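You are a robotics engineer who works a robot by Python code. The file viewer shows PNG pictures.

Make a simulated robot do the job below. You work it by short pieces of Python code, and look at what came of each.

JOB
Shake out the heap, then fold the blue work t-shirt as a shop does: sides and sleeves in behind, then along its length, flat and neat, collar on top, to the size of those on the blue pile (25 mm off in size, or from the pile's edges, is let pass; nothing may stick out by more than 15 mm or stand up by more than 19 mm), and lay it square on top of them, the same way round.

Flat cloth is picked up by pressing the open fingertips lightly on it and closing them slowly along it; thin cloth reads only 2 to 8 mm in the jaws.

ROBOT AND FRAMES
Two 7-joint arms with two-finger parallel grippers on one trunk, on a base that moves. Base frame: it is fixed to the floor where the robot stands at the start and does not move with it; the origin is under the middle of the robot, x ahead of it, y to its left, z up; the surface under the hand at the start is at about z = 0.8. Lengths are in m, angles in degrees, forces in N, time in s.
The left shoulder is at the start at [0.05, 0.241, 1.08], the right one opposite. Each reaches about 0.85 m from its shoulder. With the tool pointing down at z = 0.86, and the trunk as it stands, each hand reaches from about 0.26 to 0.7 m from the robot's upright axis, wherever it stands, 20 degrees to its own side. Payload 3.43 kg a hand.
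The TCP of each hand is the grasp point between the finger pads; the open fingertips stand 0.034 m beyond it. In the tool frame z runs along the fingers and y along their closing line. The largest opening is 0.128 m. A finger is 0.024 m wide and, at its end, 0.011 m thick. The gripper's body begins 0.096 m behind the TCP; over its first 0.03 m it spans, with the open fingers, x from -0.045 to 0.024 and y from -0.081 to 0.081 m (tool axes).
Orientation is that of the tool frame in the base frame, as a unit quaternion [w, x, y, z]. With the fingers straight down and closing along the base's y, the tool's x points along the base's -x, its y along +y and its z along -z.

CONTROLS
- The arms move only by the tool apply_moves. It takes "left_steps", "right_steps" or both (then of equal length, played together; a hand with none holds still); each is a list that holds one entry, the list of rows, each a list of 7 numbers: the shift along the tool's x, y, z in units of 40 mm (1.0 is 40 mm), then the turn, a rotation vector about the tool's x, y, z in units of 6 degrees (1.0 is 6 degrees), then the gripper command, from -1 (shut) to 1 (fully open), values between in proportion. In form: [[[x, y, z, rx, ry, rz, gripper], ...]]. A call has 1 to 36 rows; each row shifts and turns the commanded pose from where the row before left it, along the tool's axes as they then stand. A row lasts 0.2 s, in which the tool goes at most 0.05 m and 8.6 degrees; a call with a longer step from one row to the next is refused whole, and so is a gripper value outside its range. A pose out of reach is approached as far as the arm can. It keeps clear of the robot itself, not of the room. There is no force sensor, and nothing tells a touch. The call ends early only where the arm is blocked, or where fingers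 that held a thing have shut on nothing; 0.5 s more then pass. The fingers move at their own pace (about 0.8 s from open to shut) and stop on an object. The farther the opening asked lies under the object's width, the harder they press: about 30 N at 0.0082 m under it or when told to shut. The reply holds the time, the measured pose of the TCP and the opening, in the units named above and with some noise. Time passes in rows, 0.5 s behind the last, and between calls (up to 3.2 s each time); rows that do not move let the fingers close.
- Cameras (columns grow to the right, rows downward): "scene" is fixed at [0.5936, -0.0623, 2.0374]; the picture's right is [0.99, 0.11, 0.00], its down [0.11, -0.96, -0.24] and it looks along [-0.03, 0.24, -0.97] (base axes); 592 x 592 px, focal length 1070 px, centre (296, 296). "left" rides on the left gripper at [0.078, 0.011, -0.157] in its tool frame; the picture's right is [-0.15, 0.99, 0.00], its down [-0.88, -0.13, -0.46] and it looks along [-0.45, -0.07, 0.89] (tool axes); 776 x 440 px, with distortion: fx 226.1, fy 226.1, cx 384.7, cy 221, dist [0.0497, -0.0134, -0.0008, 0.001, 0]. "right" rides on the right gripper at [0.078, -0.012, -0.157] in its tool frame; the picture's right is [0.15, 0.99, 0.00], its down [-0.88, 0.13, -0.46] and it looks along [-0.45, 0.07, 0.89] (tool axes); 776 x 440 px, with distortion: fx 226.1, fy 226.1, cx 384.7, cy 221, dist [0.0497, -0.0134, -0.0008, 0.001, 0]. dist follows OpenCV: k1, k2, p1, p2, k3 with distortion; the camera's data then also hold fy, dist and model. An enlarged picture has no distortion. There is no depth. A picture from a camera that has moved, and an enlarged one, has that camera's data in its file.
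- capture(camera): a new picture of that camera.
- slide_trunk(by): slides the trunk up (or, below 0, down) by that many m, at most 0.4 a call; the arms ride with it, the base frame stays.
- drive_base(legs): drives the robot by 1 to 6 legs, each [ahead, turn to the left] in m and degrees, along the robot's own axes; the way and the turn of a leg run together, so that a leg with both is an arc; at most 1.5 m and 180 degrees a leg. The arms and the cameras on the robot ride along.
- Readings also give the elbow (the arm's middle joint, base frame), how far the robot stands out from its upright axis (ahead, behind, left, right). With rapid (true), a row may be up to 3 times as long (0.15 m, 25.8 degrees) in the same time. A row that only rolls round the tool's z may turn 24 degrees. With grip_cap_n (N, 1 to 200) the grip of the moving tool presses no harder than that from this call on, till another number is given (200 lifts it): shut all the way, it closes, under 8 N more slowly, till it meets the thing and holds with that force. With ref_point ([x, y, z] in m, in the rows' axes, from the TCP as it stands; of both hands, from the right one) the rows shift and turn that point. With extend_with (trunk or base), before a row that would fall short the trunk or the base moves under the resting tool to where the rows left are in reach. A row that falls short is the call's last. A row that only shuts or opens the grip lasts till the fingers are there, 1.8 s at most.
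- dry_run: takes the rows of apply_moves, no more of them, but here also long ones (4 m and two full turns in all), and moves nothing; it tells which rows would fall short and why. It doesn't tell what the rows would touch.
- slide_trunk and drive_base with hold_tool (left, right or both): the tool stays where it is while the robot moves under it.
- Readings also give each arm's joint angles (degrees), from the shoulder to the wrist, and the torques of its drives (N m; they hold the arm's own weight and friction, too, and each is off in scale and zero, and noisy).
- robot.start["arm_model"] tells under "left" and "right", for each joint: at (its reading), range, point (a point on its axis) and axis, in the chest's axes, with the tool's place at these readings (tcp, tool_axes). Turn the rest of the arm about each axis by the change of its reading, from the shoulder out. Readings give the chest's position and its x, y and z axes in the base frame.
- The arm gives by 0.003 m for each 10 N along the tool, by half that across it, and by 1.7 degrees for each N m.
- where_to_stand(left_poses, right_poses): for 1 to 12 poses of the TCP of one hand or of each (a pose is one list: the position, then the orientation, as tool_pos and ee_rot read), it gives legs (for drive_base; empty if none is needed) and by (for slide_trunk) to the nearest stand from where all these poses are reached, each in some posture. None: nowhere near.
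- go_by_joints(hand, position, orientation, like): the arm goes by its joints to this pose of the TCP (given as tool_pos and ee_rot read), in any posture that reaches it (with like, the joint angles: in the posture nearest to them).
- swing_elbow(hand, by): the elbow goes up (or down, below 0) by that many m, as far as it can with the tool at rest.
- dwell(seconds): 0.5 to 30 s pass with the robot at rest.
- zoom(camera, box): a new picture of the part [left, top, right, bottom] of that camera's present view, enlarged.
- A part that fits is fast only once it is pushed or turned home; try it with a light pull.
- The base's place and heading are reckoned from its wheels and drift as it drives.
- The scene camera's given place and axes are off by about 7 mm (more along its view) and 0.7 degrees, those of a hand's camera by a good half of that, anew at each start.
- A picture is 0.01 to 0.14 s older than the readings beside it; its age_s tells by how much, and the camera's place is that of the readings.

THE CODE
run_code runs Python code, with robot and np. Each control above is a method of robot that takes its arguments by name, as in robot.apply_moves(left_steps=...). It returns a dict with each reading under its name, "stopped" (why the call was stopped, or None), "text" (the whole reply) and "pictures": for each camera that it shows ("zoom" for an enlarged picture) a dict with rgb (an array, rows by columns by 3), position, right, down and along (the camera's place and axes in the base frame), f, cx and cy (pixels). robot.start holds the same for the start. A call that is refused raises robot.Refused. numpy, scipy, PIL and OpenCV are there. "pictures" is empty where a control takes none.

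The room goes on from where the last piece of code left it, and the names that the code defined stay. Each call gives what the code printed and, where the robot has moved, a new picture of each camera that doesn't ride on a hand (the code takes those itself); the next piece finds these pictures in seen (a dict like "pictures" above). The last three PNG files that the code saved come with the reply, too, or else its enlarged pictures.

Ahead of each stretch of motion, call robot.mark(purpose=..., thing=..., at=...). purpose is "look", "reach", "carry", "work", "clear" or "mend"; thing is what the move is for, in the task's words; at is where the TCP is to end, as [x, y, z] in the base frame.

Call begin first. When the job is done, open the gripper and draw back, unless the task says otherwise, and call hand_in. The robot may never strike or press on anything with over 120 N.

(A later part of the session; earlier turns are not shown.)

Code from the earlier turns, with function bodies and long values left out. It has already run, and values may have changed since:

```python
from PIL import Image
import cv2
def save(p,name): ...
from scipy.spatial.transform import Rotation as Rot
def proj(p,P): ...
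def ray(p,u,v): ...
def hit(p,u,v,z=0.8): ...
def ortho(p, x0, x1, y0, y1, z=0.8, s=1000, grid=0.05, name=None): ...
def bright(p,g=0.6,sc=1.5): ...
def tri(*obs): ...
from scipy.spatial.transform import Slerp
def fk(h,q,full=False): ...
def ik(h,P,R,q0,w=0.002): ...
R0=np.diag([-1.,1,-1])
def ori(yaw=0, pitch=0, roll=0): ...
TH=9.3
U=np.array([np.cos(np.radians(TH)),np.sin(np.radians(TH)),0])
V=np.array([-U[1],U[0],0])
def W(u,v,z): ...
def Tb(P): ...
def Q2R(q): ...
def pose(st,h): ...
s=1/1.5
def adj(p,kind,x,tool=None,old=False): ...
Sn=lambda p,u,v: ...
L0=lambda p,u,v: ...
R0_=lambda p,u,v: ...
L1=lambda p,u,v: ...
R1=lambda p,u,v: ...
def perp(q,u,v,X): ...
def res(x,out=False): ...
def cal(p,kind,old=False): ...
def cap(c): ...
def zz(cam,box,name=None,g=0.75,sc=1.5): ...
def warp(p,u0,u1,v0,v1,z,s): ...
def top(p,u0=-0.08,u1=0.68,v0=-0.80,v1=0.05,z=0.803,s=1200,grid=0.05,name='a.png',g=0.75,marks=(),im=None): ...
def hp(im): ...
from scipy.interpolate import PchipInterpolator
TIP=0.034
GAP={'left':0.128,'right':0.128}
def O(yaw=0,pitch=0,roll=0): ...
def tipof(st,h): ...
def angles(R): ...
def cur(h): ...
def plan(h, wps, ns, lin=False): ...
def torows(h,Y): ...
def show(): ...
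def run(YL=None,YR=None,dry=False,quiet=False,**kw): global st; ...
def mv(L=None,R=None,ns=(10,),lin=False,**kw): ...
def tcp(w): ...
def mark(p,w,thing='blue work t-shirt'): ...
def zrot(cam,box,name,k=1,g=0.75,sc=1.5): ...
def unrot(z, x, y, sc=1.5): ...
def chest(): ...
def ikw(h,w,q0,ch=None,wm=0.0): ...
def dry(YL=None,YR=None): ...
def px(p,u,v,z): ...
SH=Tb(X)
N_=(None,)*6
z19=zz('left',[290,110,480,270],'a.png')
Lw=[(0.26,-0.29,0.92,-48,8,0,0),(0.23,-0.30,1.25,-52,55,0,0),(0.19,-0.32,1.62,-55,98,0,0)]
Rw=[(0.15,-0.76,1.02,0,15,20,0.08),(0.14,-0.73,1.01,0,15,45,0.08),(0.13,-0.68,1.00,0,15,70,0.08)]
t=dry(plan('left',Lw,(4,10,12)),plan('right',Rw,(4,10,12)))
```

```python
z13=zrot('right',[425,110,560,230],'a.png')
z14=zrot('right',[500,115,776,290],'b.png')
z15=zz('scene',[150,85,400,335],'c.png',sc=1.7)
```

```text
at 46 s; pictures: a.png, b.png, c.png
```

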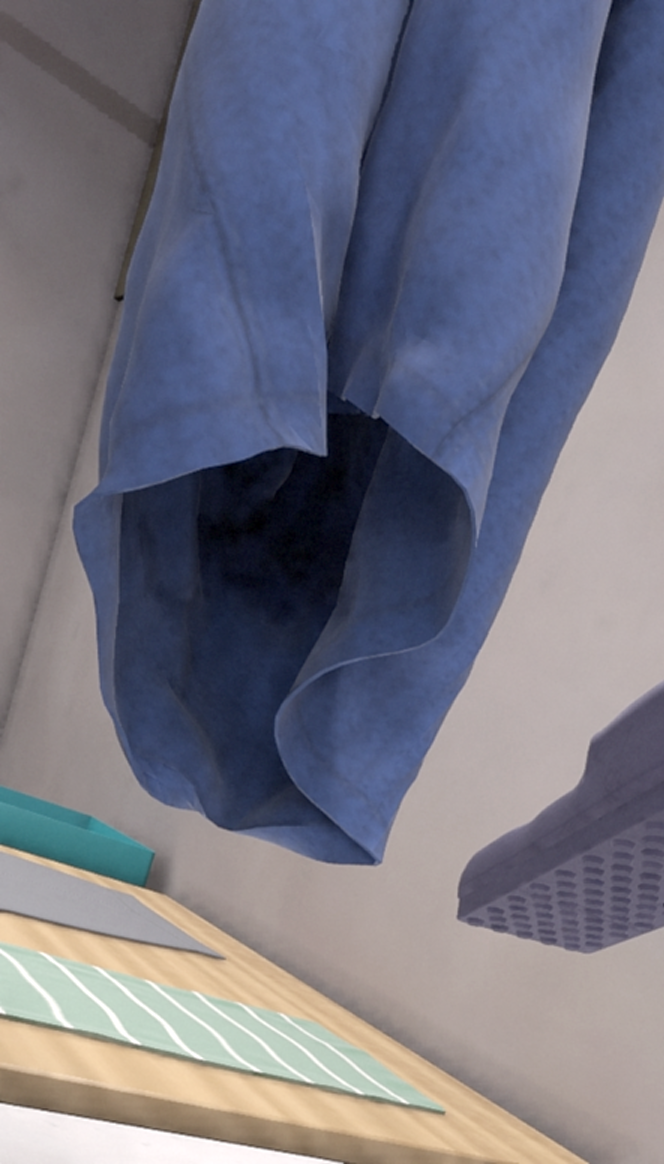

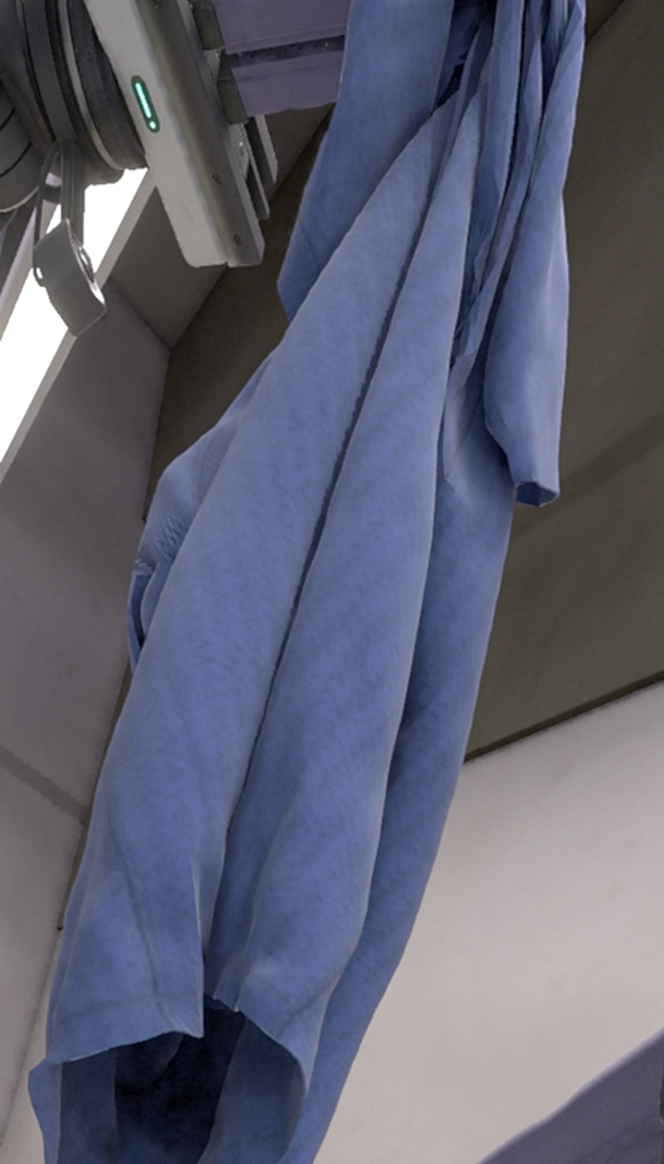

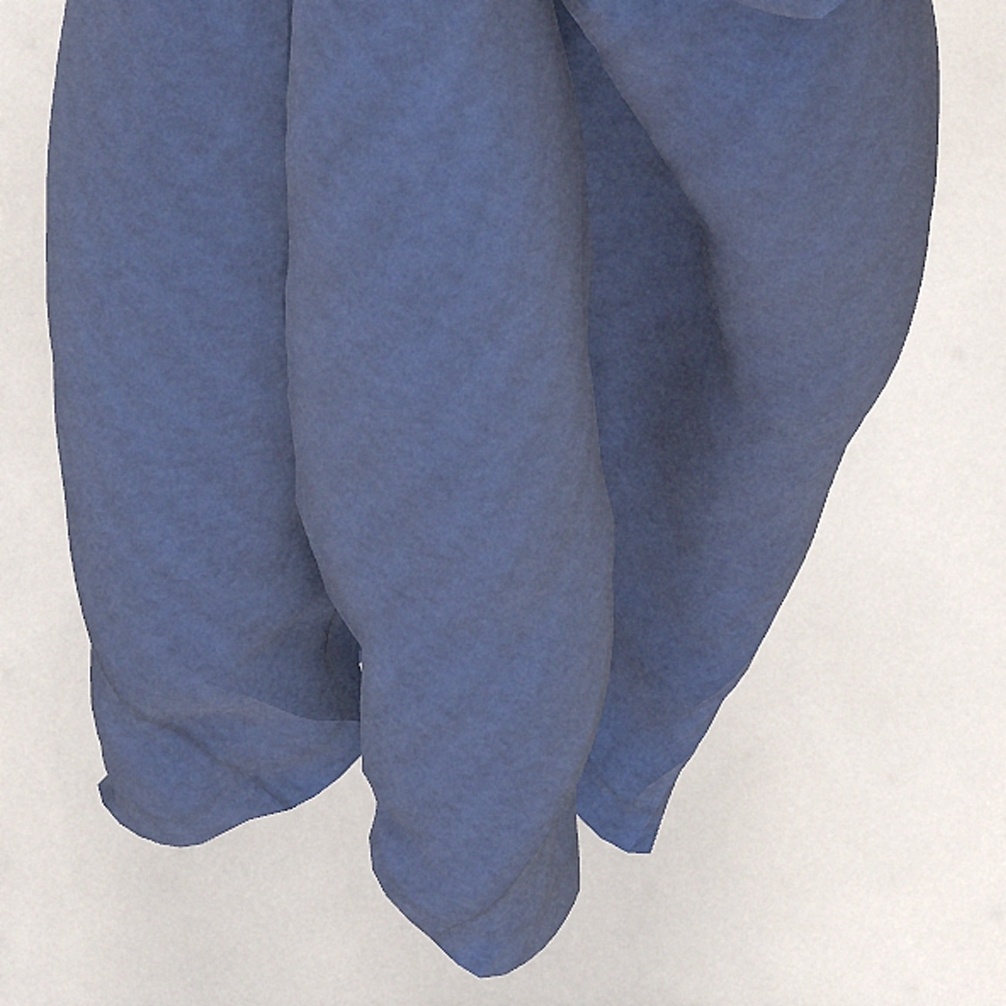

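```python
def zenh(cam,box,name,k=0,n=4,sc=1.5,gain=4):
    acc=0
    for i in range(n):
        z=robot.zoom(camera=cam,box=[int(b) for b in box])['pictures']['zoom']; acc=acc+np.asarray(z['rgb']).astype(np.float32)
    g=np.log(acc.mean(2)/n+8); g=cv2.GaussianBlur(g,(0,0),1.0); m=cv2.medianBlur((g*45).astype(np.uint8),31).astype(np.float32)/45
    m=cv2.GaussianBlur(m,(0,0),4)
    o=np.clip(128+(g-m)*128*gain+(m-4.3)*50,0,255).astype(np.uint8)
    o=cv2.resize(o,None,fx=sc,fy=sc,interpolation=cv2.INTER_CUBIC)
    Image.fromarray(np.rot90(o,k).copy()).save(name); return cal(z,cam)
zenh('right',[440,125,600,245],'a.png',k=1); zenh('right',[540,160,740,280],'b.png',k=1); zenh('scene',[130,0,460,330],'c.png',sc=1.7);
```

```text
at 46 s; pictures: a.png, b.png, c.png
```

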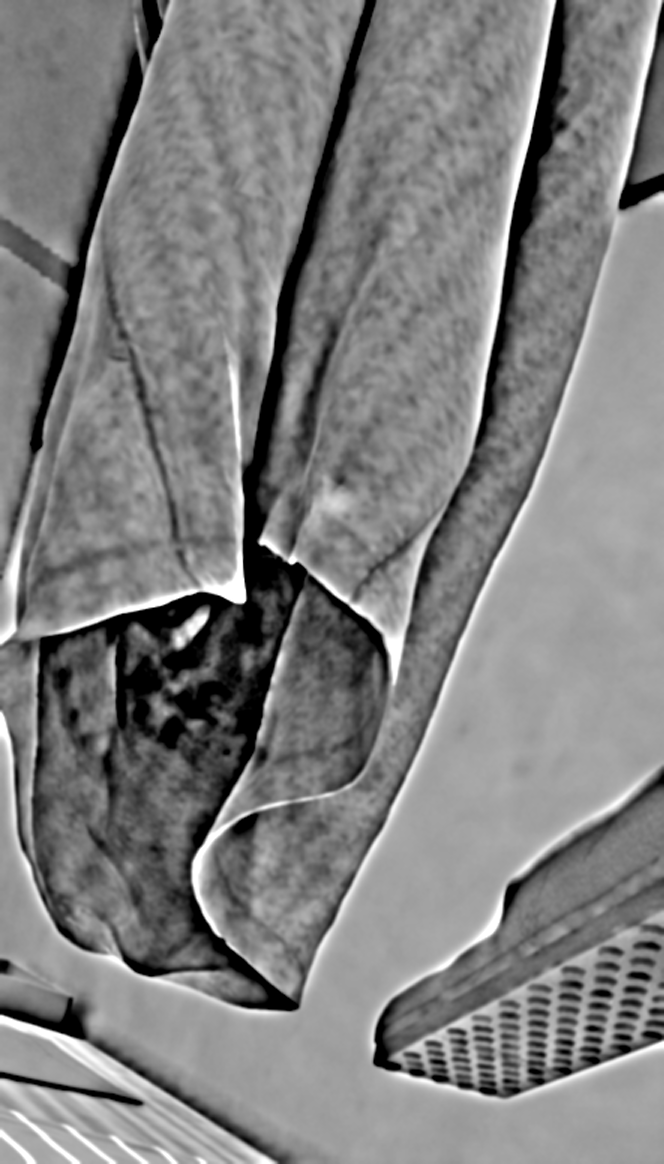

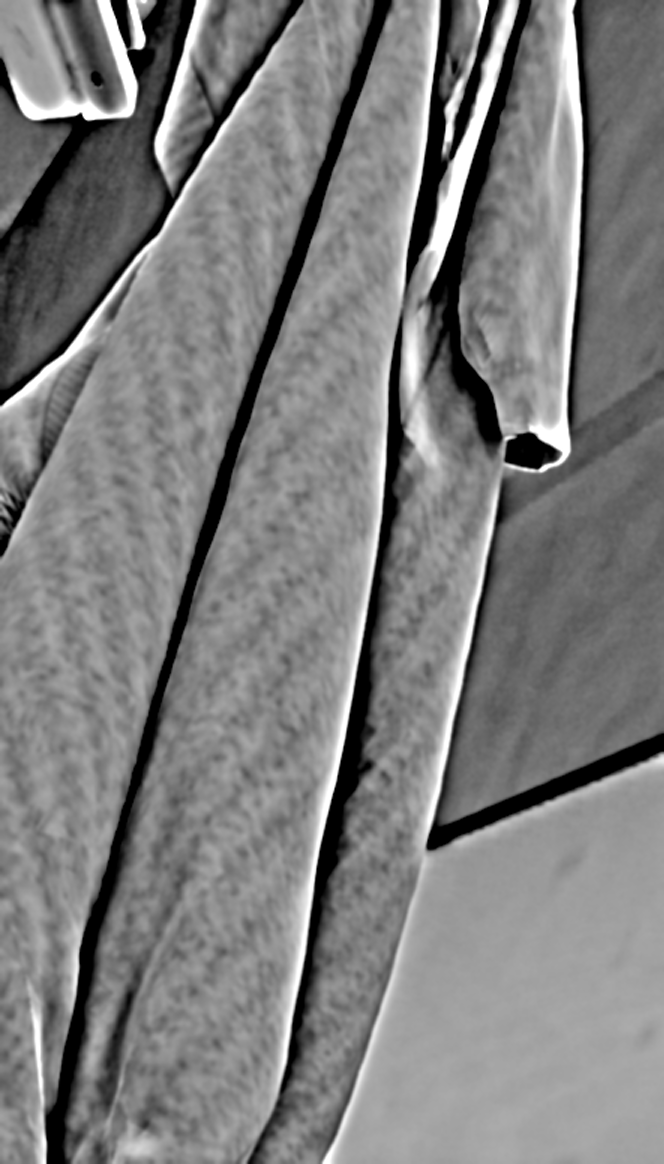

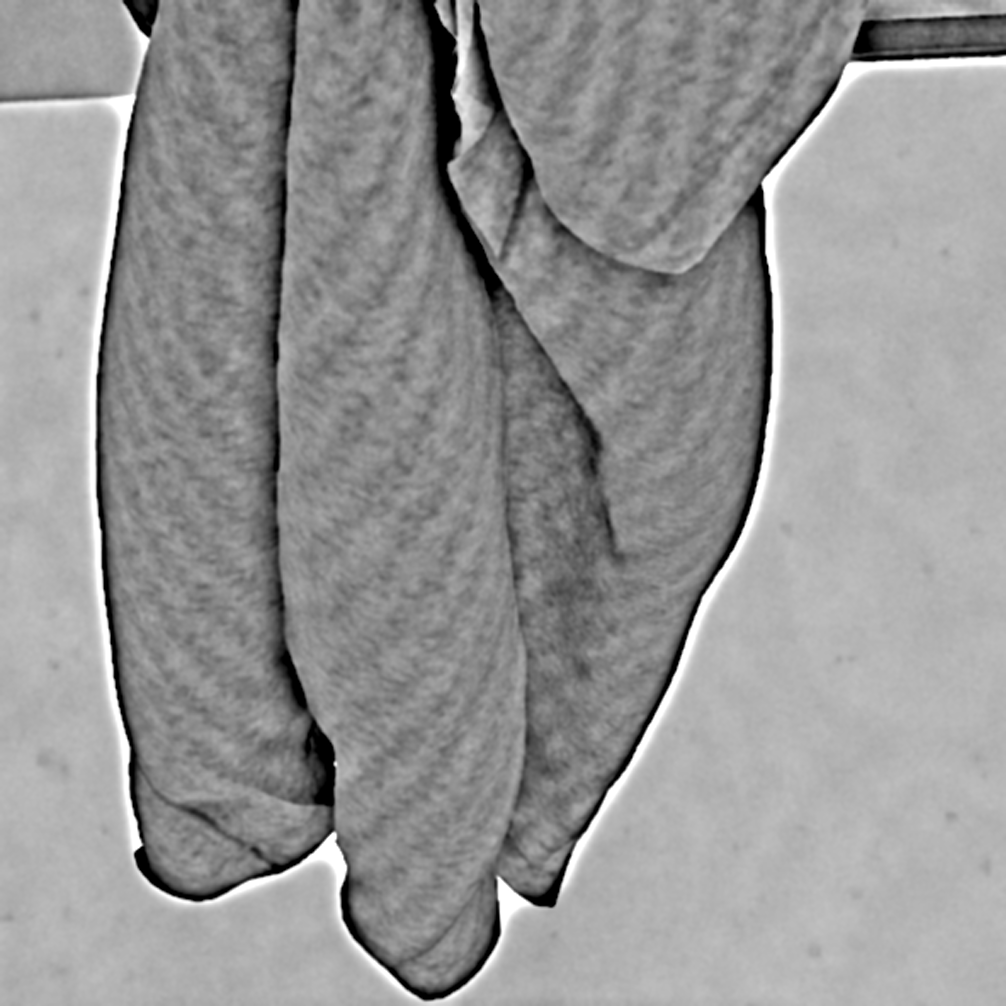

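```python
k=1/1.7
for nm,z,a,b in [('line1',z13,(280,448),(275,812)),('corner',z13,(326,456),(358,757)),('left',z13,(75,510),(100,790)),('line2',z13,(435,458),(430,940)),('ridge2',z13,(470,500),(485,976)),('tip3',z13,(381,862),(650,852))]:
    X,e=tri((z,*unrot(z,*a)),(z15,b[0]*k,b[1]*k)); print(nm,np.round(Tb(X),3),e)
z=zz('left',[230,0,520,230],'a.png')
```

```text
line1 [ 0.154 -0.434  1.137] [0.0019, 0.0019]
corner [ 0.172 -0.424  1.144] [0.0013, 0.0013]
left [ 0.112 -0.416  1.098] [0.0007, 0.0007]
line2 [ 0.186 -0.466  1.149] [0.0012, 0.0012]
ridge2 [ 0.197 -0.473  1.142] [0.0011, 0.0011]
tip3 [ 0.237 -0.419  1.034] [0.0001, 0.0001]
at 46 s; pictures: a.png
```

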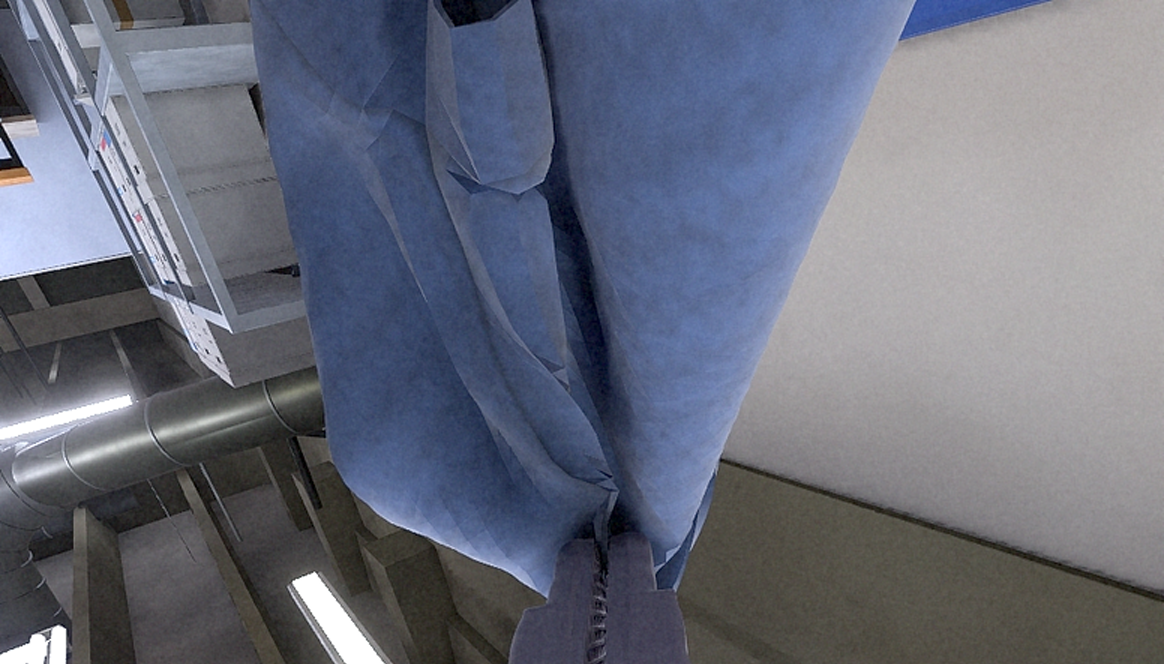

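```python
def angles(R):
    M=Rot.from_euler('z',-TH,degrees=True).as_matrix()@R@R0.T
    y,r,p=Rot.from_matrix(M).as_euler('ZXY',degrees=True); return np.array([y,-p,r])
def plan(h,wps,ns,lin=False):
    # as before, but the turn between two waypoints takes the shortest way
    P,R=cur(h); k=[np.r_[Tb(P+R[:,2]*TIP),angles(R),GAP[h]]]
    for w in wps: k.append(np.array([k[-1][i] if (w is None or w[i] is None) else w[i] for i in range(7)],float))
    k=np.array(k); t=np.r_[0,np.cumsum(ns)].astype(float); tt=np.arange(1,int(t[-1])+1)
    Rs=Rot.from_matrix([O(*a[3:6]) for a in k]); d=np.r_[0,np.cumsum([(Rs[i].inv()*Rs[i+1]).magnitude()+1e-6 for i in range(len(k)-1)])]
    K=np.c_[k[:,:3],d]
    if lin: Y=np.stack([np.interp(tt,t,K[:,i]) for i in range(4)],1)
    elif len(wps)>1: Y=PchipInterpolator(np.r_[-2,t,t[-1]+2],np.vstack([K[0],K,K[-1]]))(tt)
    else:
        a=tt/t[-1]; a=0.5*a+0.5*(3*a*a-2*a**3); Y=K[0]+a[:,None]*(K[1]-K[0])
    Rr=Slerp(d,Rs)(np.clip(Y[:,3],0,d[-1])).as_matrix()
    return np.c_[Y[:,:3],[angles(r) for r in Rr],np.interp(tt,t,k[:,6])]
def ax(w): 
    R=O(*w[3:6]); return {n:np.round([R[:,i]@U,R[:,i]@V,R[2,i]],2) for i,n in enumerate('xyz')}
Rw=[(0.16,-0.555,1.163,-107,-90,0,0.07)]
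print(ax(Rw[0]))
print(dry(None,plan('right',Rw,(16,))))
```

```text
{'x': array([-0.,  0.,  1.]), 'y': array([ 0.96, -0.29,  0.  ]), 'z': array([ 0.29,  0.96, -0.  ])}
every row is in reach
at 46 s; pictures: scene
```

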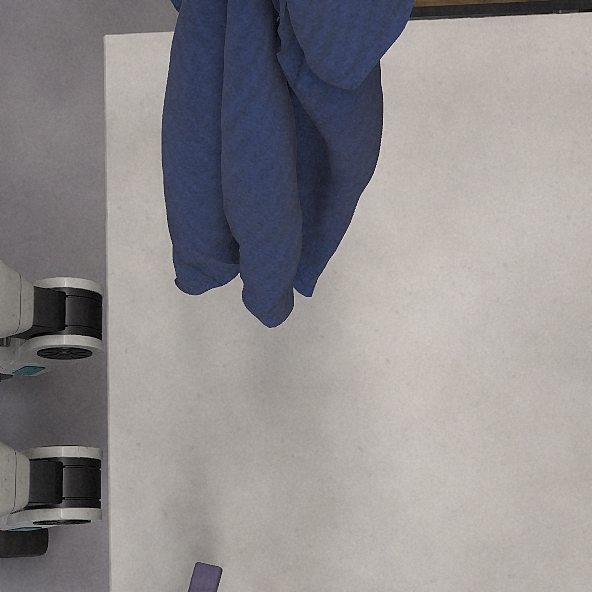

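```python
mark('reach',(0.194,-0.44,1.163,-107,-90,0))
mv(None,Rw,ns=(16,))
z20=robot.zoom(camera='right',box=[280,60,480,260])['pictures']['zoom']; Image.fromarray(bright(z20)).save('a.png'); z20=cal(z20,'right')
z21=zz('scene',[170,230,330,390],'b.png'); save(cap('right'),'c.png')
```

```text
left tip [ 0.1913 -0.3197  1.6193] ang [-55.4  97.9  -0.1] gap 0.0027 err [ 1.4  0.7 -0.7] q [134.3, 24.8, -42.5, 52.3, 100.0, -66.2, 0.7] tq [14.77, -2.48, 3.03, -0.09, -0.03, 1.75, 0.06]
right tip [ 0.1606 -0.5555  1.1639] ang [-1.073e+02 -9.010e+01  1.000e-01] gap 0.0711 err [ 0.5 -0.4  0.9] q [122.1, 84.5, -108.0, 116.1, -3.4, 42.6, -73.5] tq [6.67, -5.25, 6.86, -1.35, 0.83, -0.15, -0.15]
t 49.2 chest [0.0894, 0.1404, 1.0816] stopped None
at 50 s; pictures: scene, a.png, b.png, c.png
```

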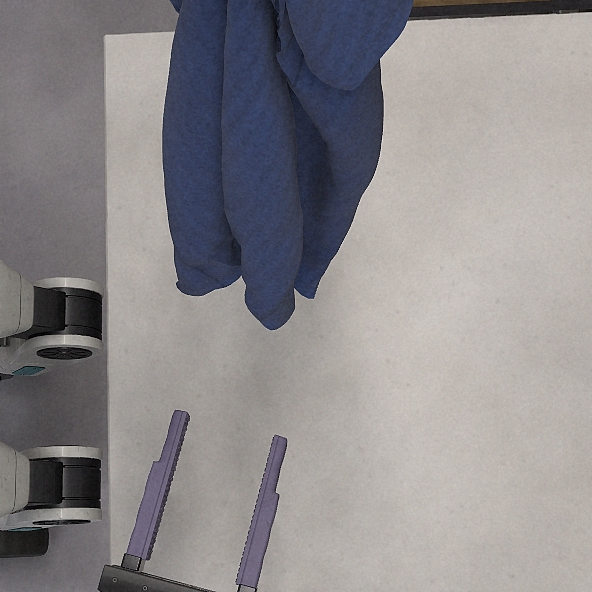

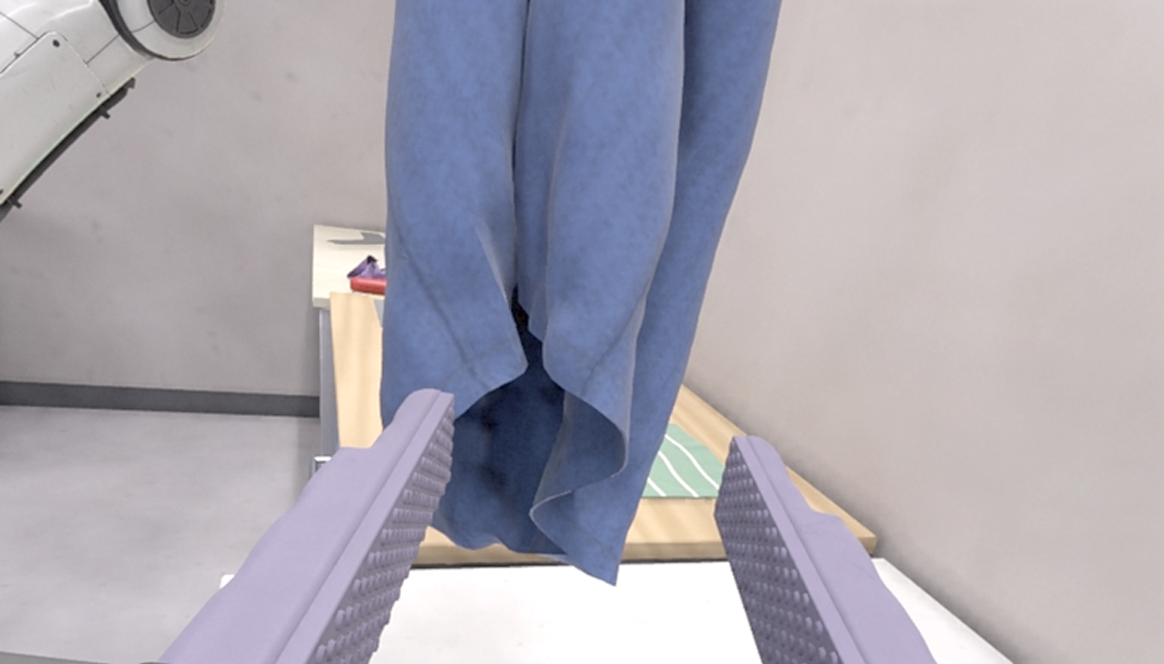

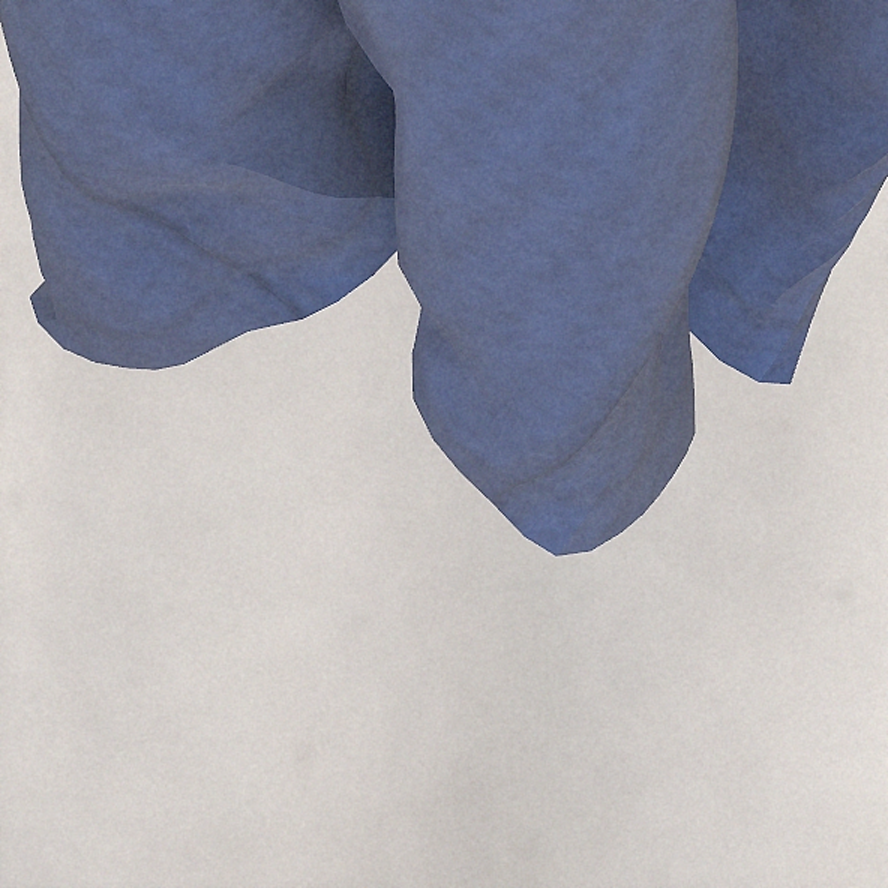

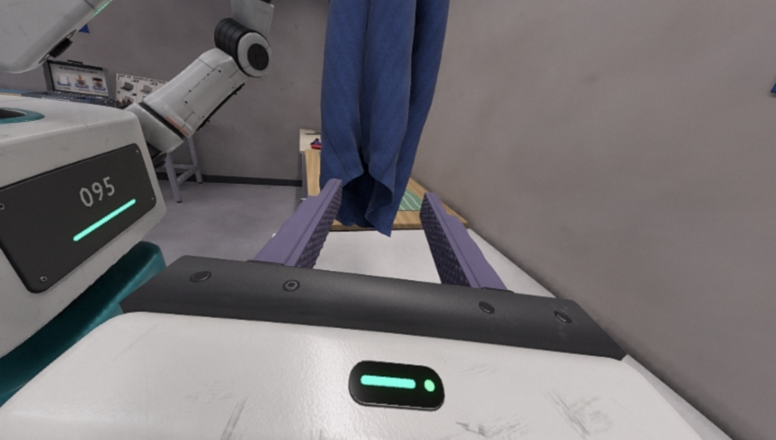

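```python
pts={}
for nm,a,b in [('seam',(572,394),(490,497)),('apex',(600,413),(557,555)),('near',(545,368),(414,398)),('far',(626,440),(694,433))]:
    X,e=tri((z20,a[0]*s,a[1]*s),(z21,b[0]*s,b[1]*s)); pts[nm]=Tb(X); print(nm,np.round(Tb(X),3),e)
m=0.5*(pts['seam']+pts['apex']); yaw=-115; dz=np.array([np.cos(np.radians(yaw+180)),np.sin(np.radians(yaw+180))]); print(dz)
g=m[:2]+dz*0.028; a=m[:2]-dz*0.025; zc=pts['seam'][2]+0.011
Rw=[(a[0],a[1],zc,yaw,-90,0,0.068),(g[0],g[1],zc,yaw,-90,0,0.068),N_+(0.0,),None]
print(Rw); t=dry(None,plan('right',Rw,(4,4,5,2))); print(t)
if t.startswith('every') and abs(m[0]-0.19)<0.015 and abs(m[1]+0.47)<0.015:
    mv(None,Rw,ns=(4,4,5,2)); zz('right',[280,60,480,260],'a.png'); zz('scene',[170,200,330,360],'b.png')
```

```text
seam [ 0.184 -0.467  1.152] [0.0021, 0.0021]
apex [ 0.193 -0.475  1.148] [0.0024, 0.0024]
near [ 0.175 -0.453  1.158] [0.0005, 0.0005]
far [ 0.216 -0.452  1.129] [0.0026, 0.0026]
[0.42261826 0.90630779]
[(np.float64(0.17814352095956348), np.float64(-0.49369523756367983), np.float64(1.1629999999999998), -115, -90, 0, 0.068), (np.float64(0.20054228883182054), np.float64(-0.4456609248507374), np.float64(1.1629999999999998), -115, -90, 0, 0.068), (None, None, None, None, None, None, 0.0), None]
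every row is in reach
left tip [ 0.1915 -0.3198  1.6192] ang [-55.4  97.9  -0.1] gap 0.0027 err [ 1.6  0.6 -0.8] q [134.5, 24.6, -42.5, 51.9, 100.0, -66.3, 0.5] tq [14.5, -2.01, 2.95, -0.28, 0.0, 1.72, 0.0]
right tip [ 0.2022 -0.4461  1.1645] ang [-1.151e+02 -9.030e+01 -1.000e-01] gap 0.0031 err [ 1.7 -0.2  1.3] q [119.0, 67.5, -106.0, 123.5, -0.1, 11.1, -74.4] tq [9.5, -3.03, 7.08, -1.7, 0.18, -0.22, -0.13]
t 59.9 chest [0.0895, 0.1404, 1.0805] stopped None
at 60 s; pictures: scene, a.png, b.png
```

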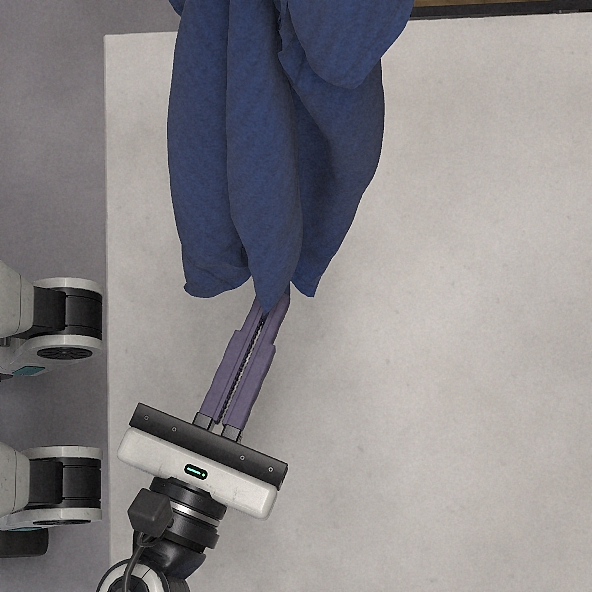

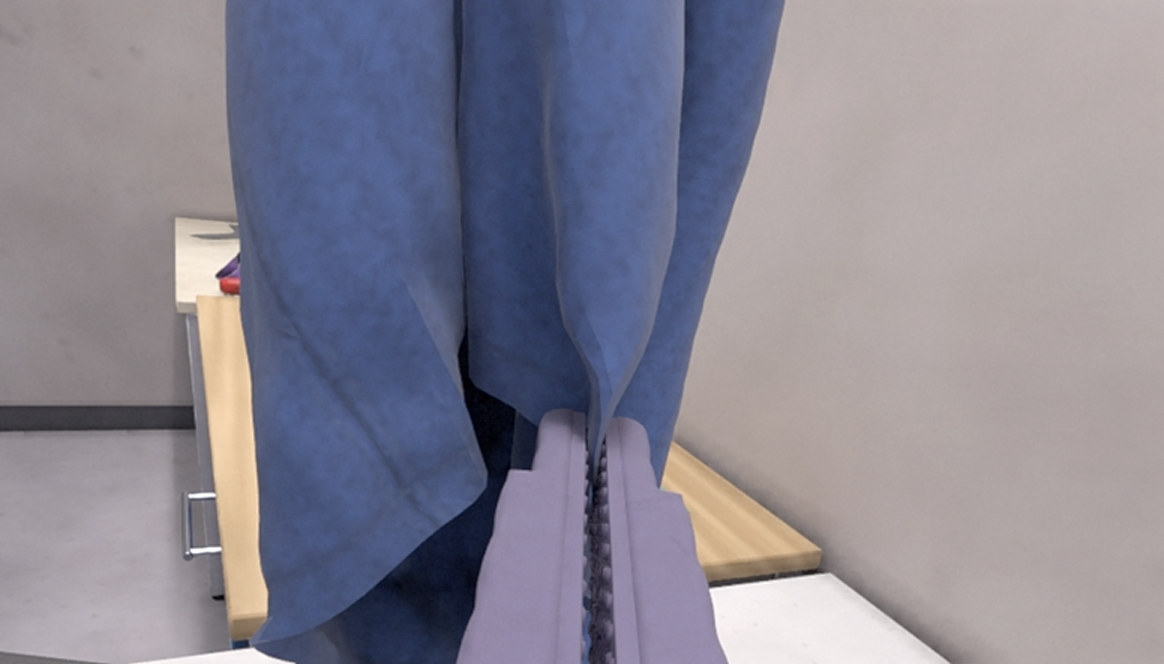

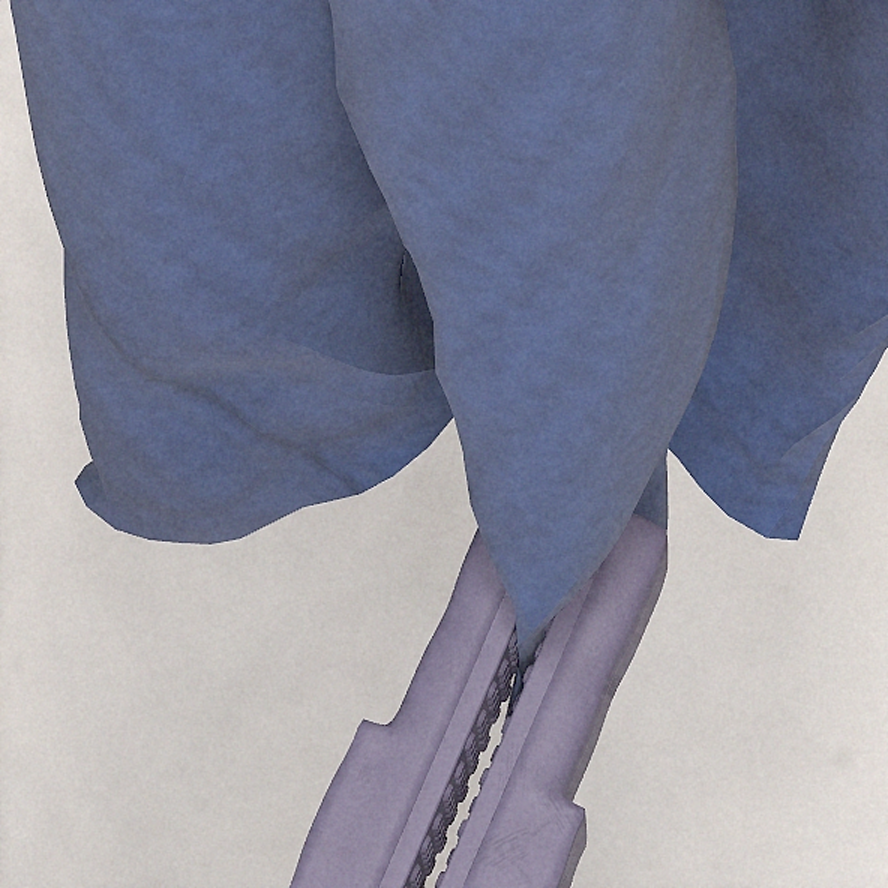

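```python
Lw=[(0.19,-0.22,1.55,-62,88,0,0),(0.19,-0.18,1.43,-68,78,0,0)]
Rw=[(0.20,-0.55,1.28,-112,-85,0,0),(0.19,-0.62,1.43,-108,-80,0,0)]
YL=plan('left',Lw,(6,7)); YR=plan('right',Rw,(6,7)); print(np.round(np.linalg.norm(YL[:,:3]-YR[:,:3],axis=1),3)); t=dry(YL,YR); print(t)
if t.startswith('every'):
    mark('work',Lw[-1]); run(YL,YR)
    save(cap('left'),'a.png'); save(cap('right'),'b.png')
```

```text
[0.469 0.456 0.443 0.434 0.43  0.426 0.42  0.416 0.415 0.42  0.429 0.437
 0.44 ]
every row is in reach
left tip [ 0.1926 -0.1804  1.4293] ang [-68.6  77.8  -0.2] gap 0.0027 err [ 3.   0.2 -0.6] q [118.7, 42.4, -34.9, 54.9, 117.9, -96.7, -18.5] tq [15.93, -3.31, 2.94, 0.79, 0.38, 1.38, 0.01]
right tip [ 0.1908 -0.6213  1.4307] ang [-108.3  -80.2    0. ] gap 0.0034 err [ 0.8 -1.2  0.6] q [150.5, 48.1, -112.3, 52.2, -4.6, 82.5, -43.9] tq [10.16, -6.33, 5.03, -1.81, 0.76, -0.78, -0.09]
t 62.8 chest [0.0896, 0.1404, 1.0797] stopped None
at 63 s; pictures: scene, a.png, b.png
```

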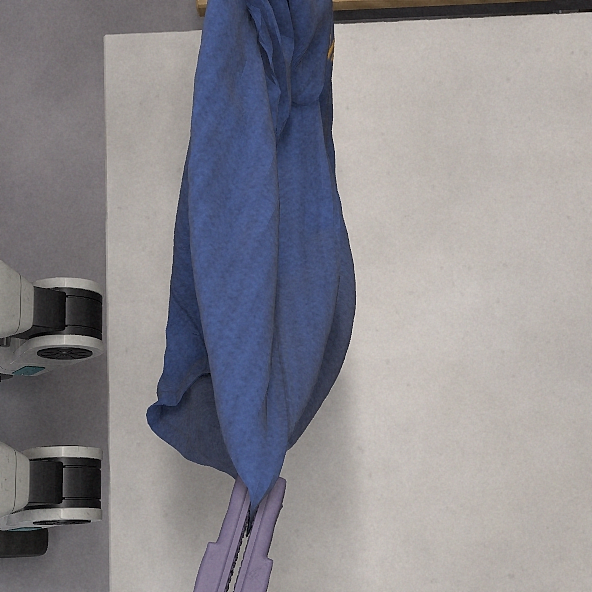

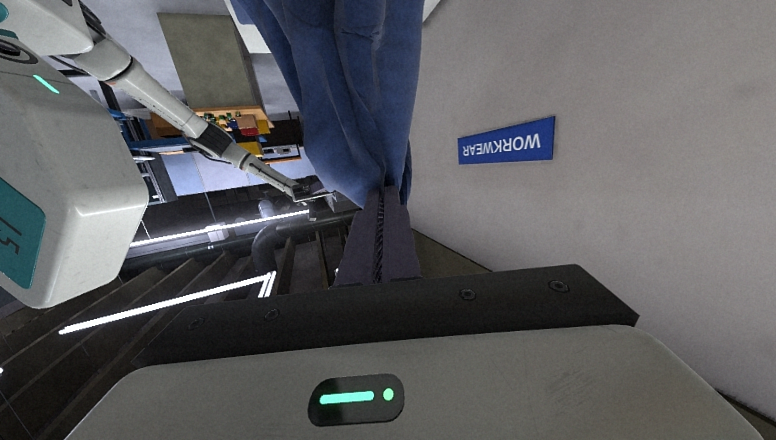

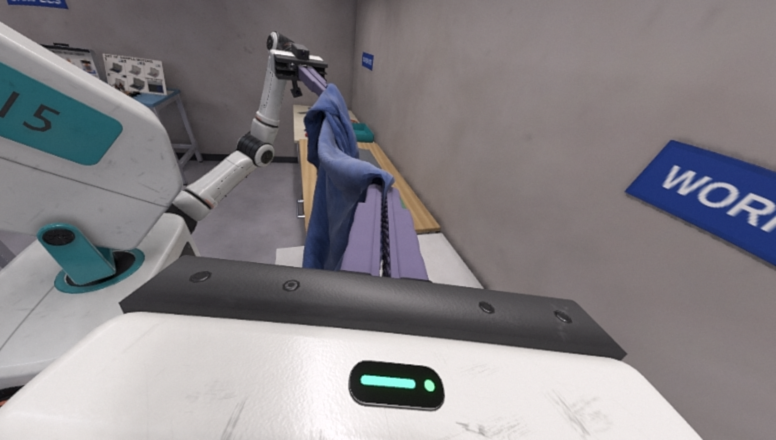

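```python
zz('right',[270,50,420,200],'a.png'); zz('left',[290,90,460,240],'b.png');
```

```text
at 65 s; pictures: a.png, b.png
```

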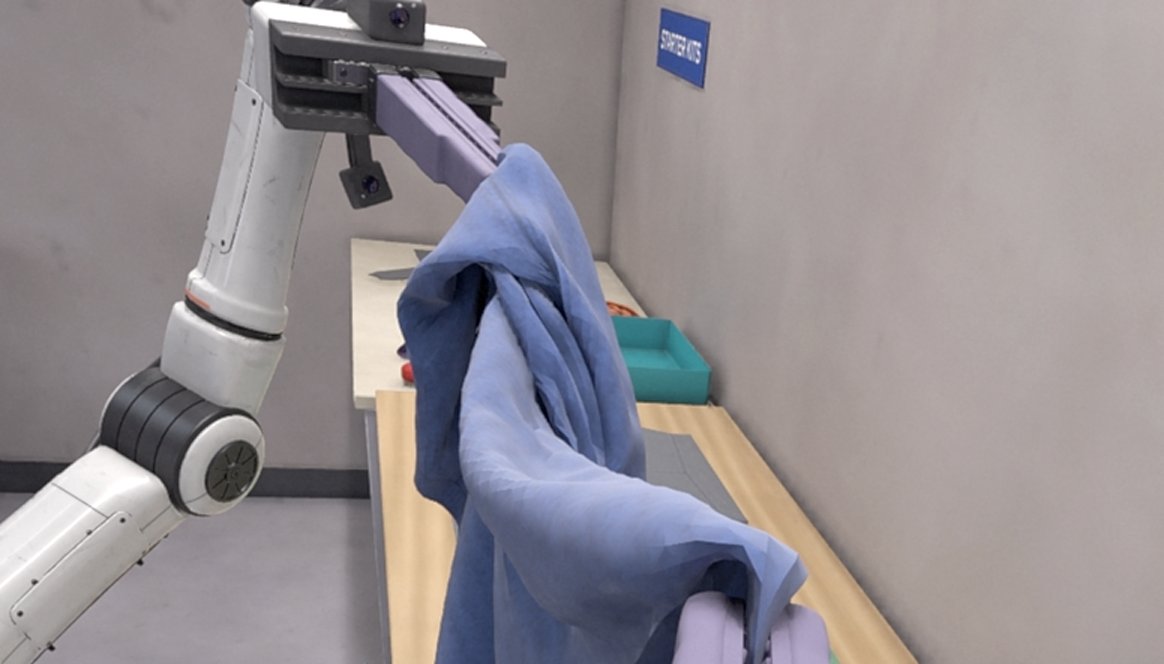

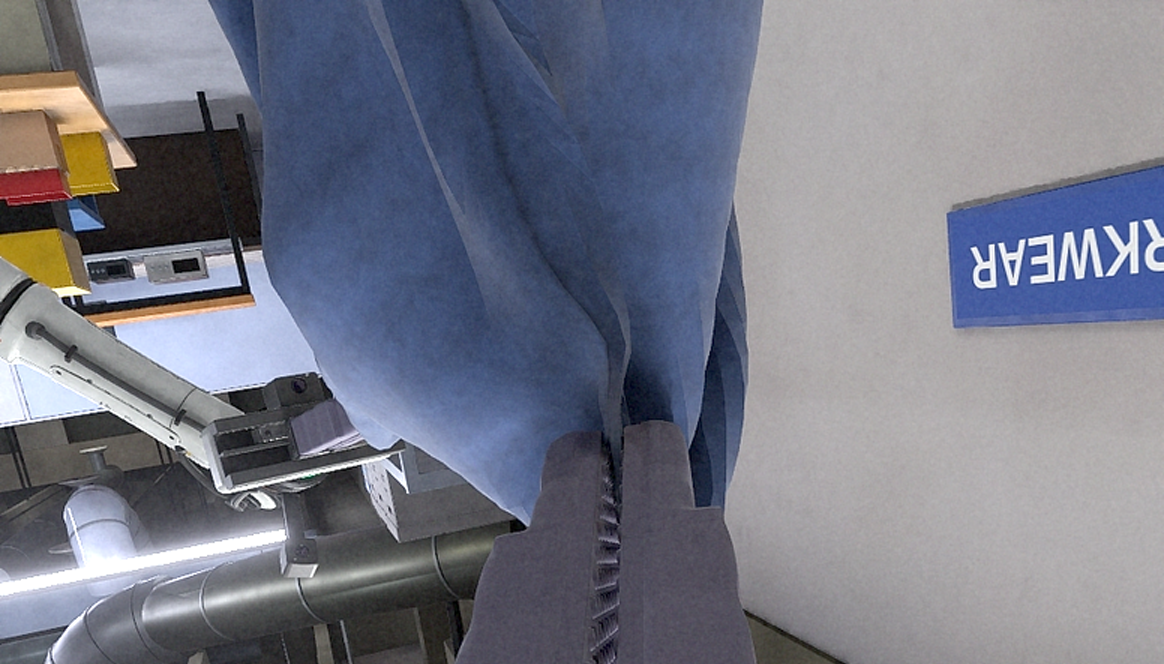

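```python
mark('mend',(0.19,-0.06,1.43,-68,78,0))
mv([None,(0.19,-0.11,1.43,-66,78,0,0)],None,ns=(3,7),grip_cap_n=6)
zz('right',[270,50,420,200],'a.png'); zz('left',[290,90,460,240],'b.png');
```

```text
left tip [ 0.1928 -0.1099  1.4295] ang [-66.3  78.1  -0.2] gap 0.0034 err [ 3.   0.7 -0.6] q [124.6, 44.6, -37.0, 42.0, 116.4, -104.3, -26.2] tq [14.05, -4.07, 2.44, 2.38, 0.43, 1.49, 0.04]
right tip [ 0.1905 -0.621   1.4305] ang [-108.3  -80.2    0. ] gap 0.0034 err [ 0.5 -0.9  0.4] q [150.5, 48.2, -112.3, 52.5, -4.6, 82.3, -43.9] tq [9.49, -7.1, 4.61, -2.32, 0.79, -0.83, -0.09]
t 67.5 chest [0.0895, 0.1404, 1.0798] stopped None
at 68 s; pictures: scene, a.png, b.png
```

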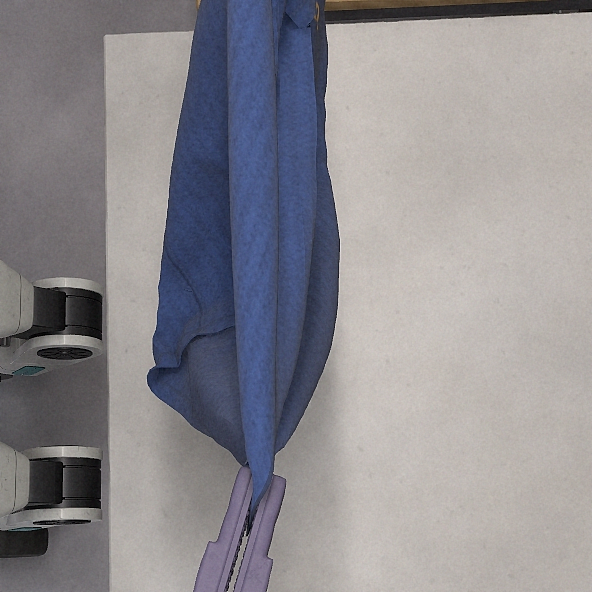

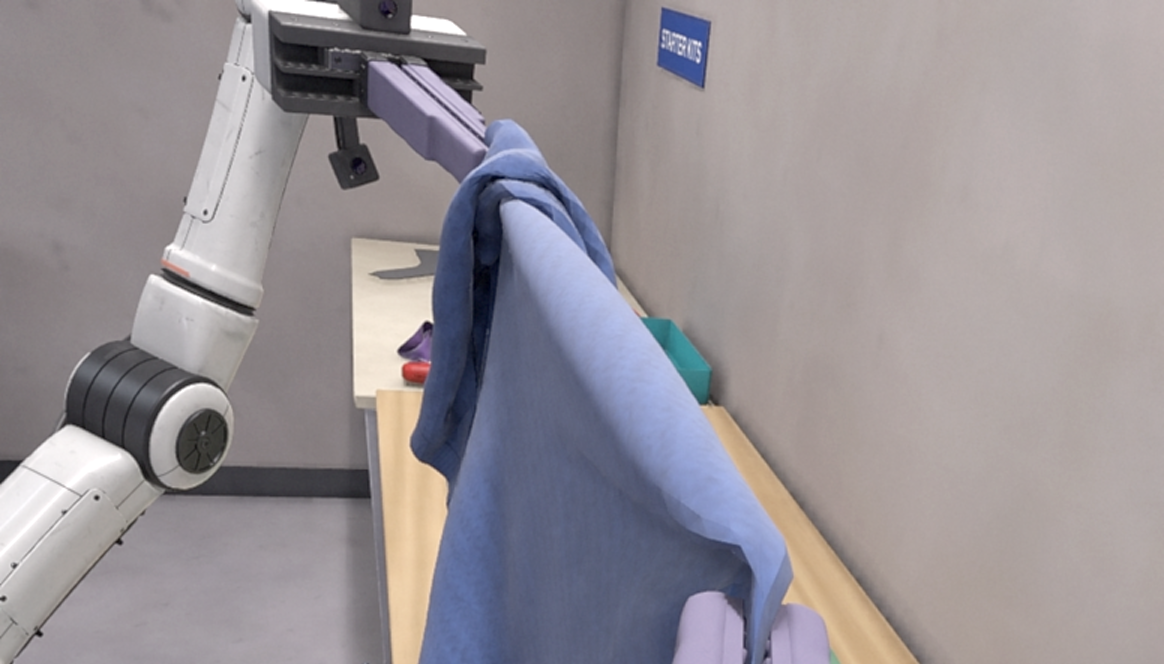

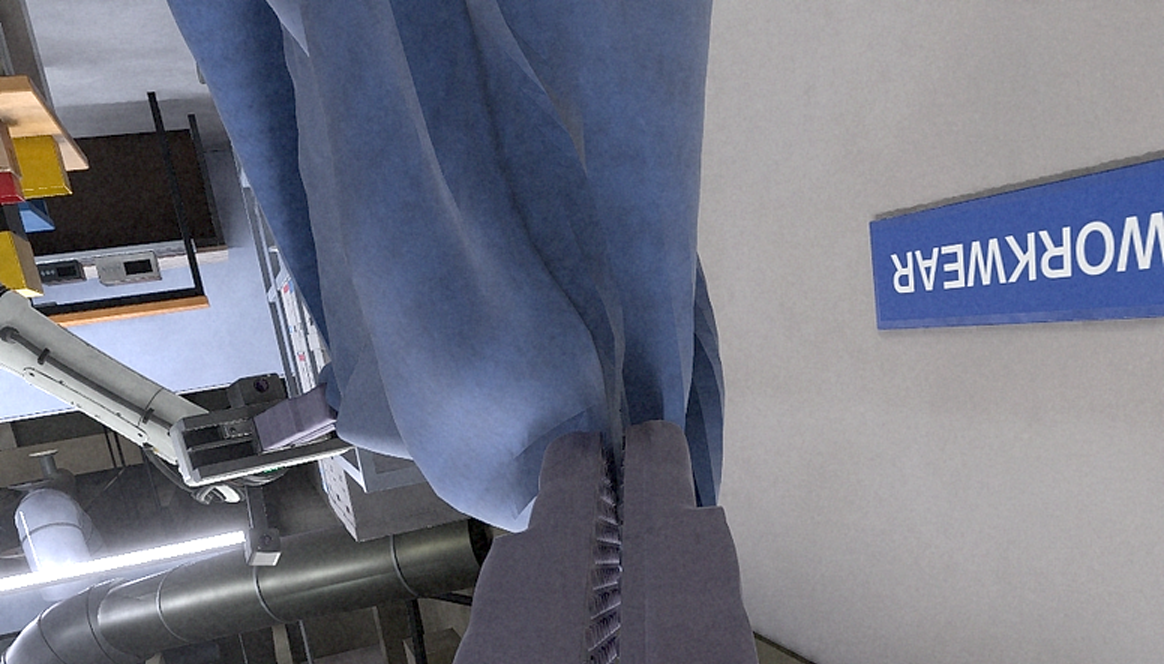

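```python
mv([(0.19,-0.06,1.42,-64,76,0,0)],None,ns=(6,))
zz('right',[270,50,420,200],'a.png'); zz('left',[290,90,460,240],'b.png');
```

```text
left tip [ 0.193  -0.0595  1.4196] ang [-64.3  76.   -0.4] gap 0.0027 err [ 3.1  1.1 -0.4] q [132.6, 42.9, -40.0, 25.5, 109.8, -112.6, -35.6] tq [14.24, -6.29, 1.39, 3.26, 0.48, 1.1, 0.0]
right tip [ 0.1905 -0.6214  1.4305] ang [-108.3  -80.3   -0. ] gap 0.0034 err [ 0.6 -1.3  0.3] q [150.5, 48.3, -112.3, 52.5, -4.6, 82.3, -43.9] tq [10.11, -6.59, 4.52, -1.74, 0.85, -0.85, -0.15]
t 70.0 chest [0.0895, 0.1403, 1.0798] stopped None
at 71 s; pictures: scene, a.png, b.png
```

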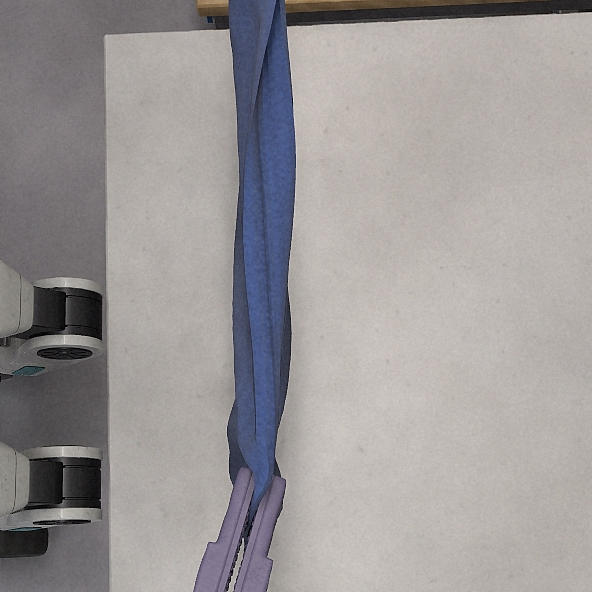

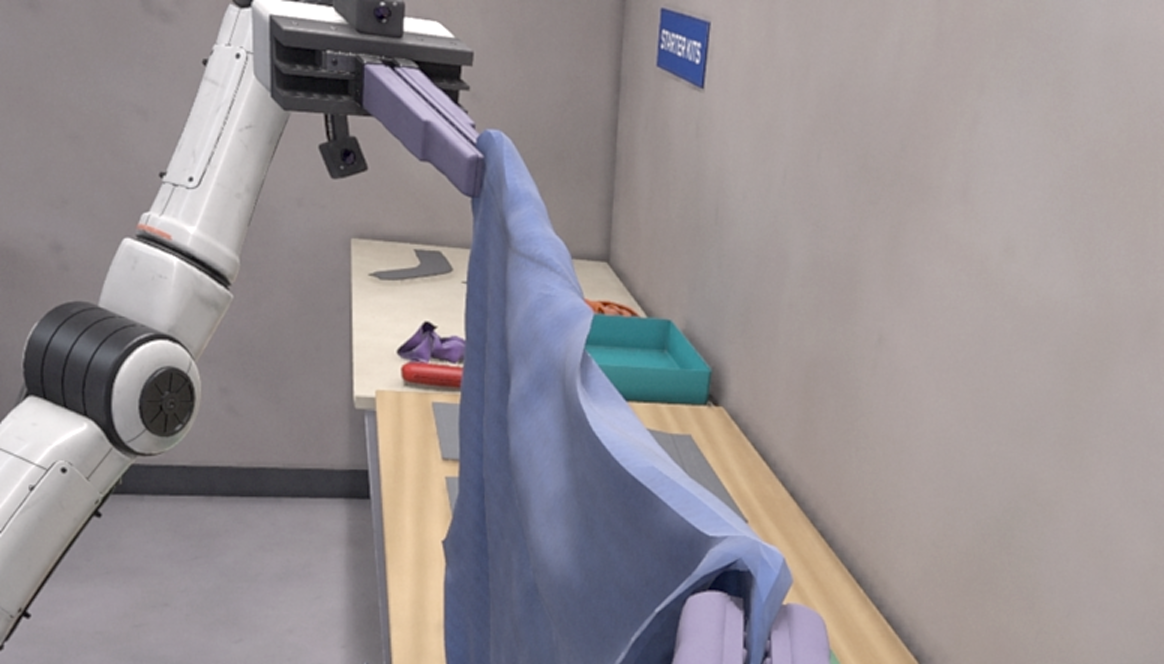

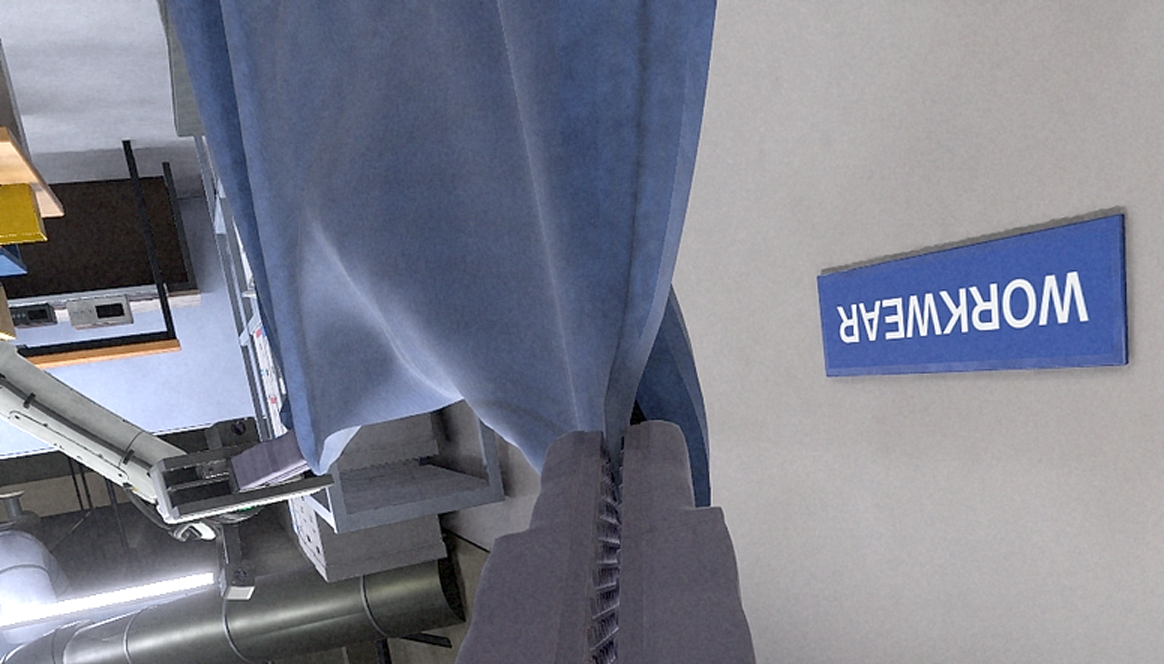

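```python
p=cap('left'); Image.fromarray(bright(p)).save('a.png'); p=cap('right'); Image.fromarray(bright(p)).save('b.png'); zz('scene',[110,0,420,310],'c.png');
```

```text
at 74 s; pictures: a.png, b.png, c.png
```

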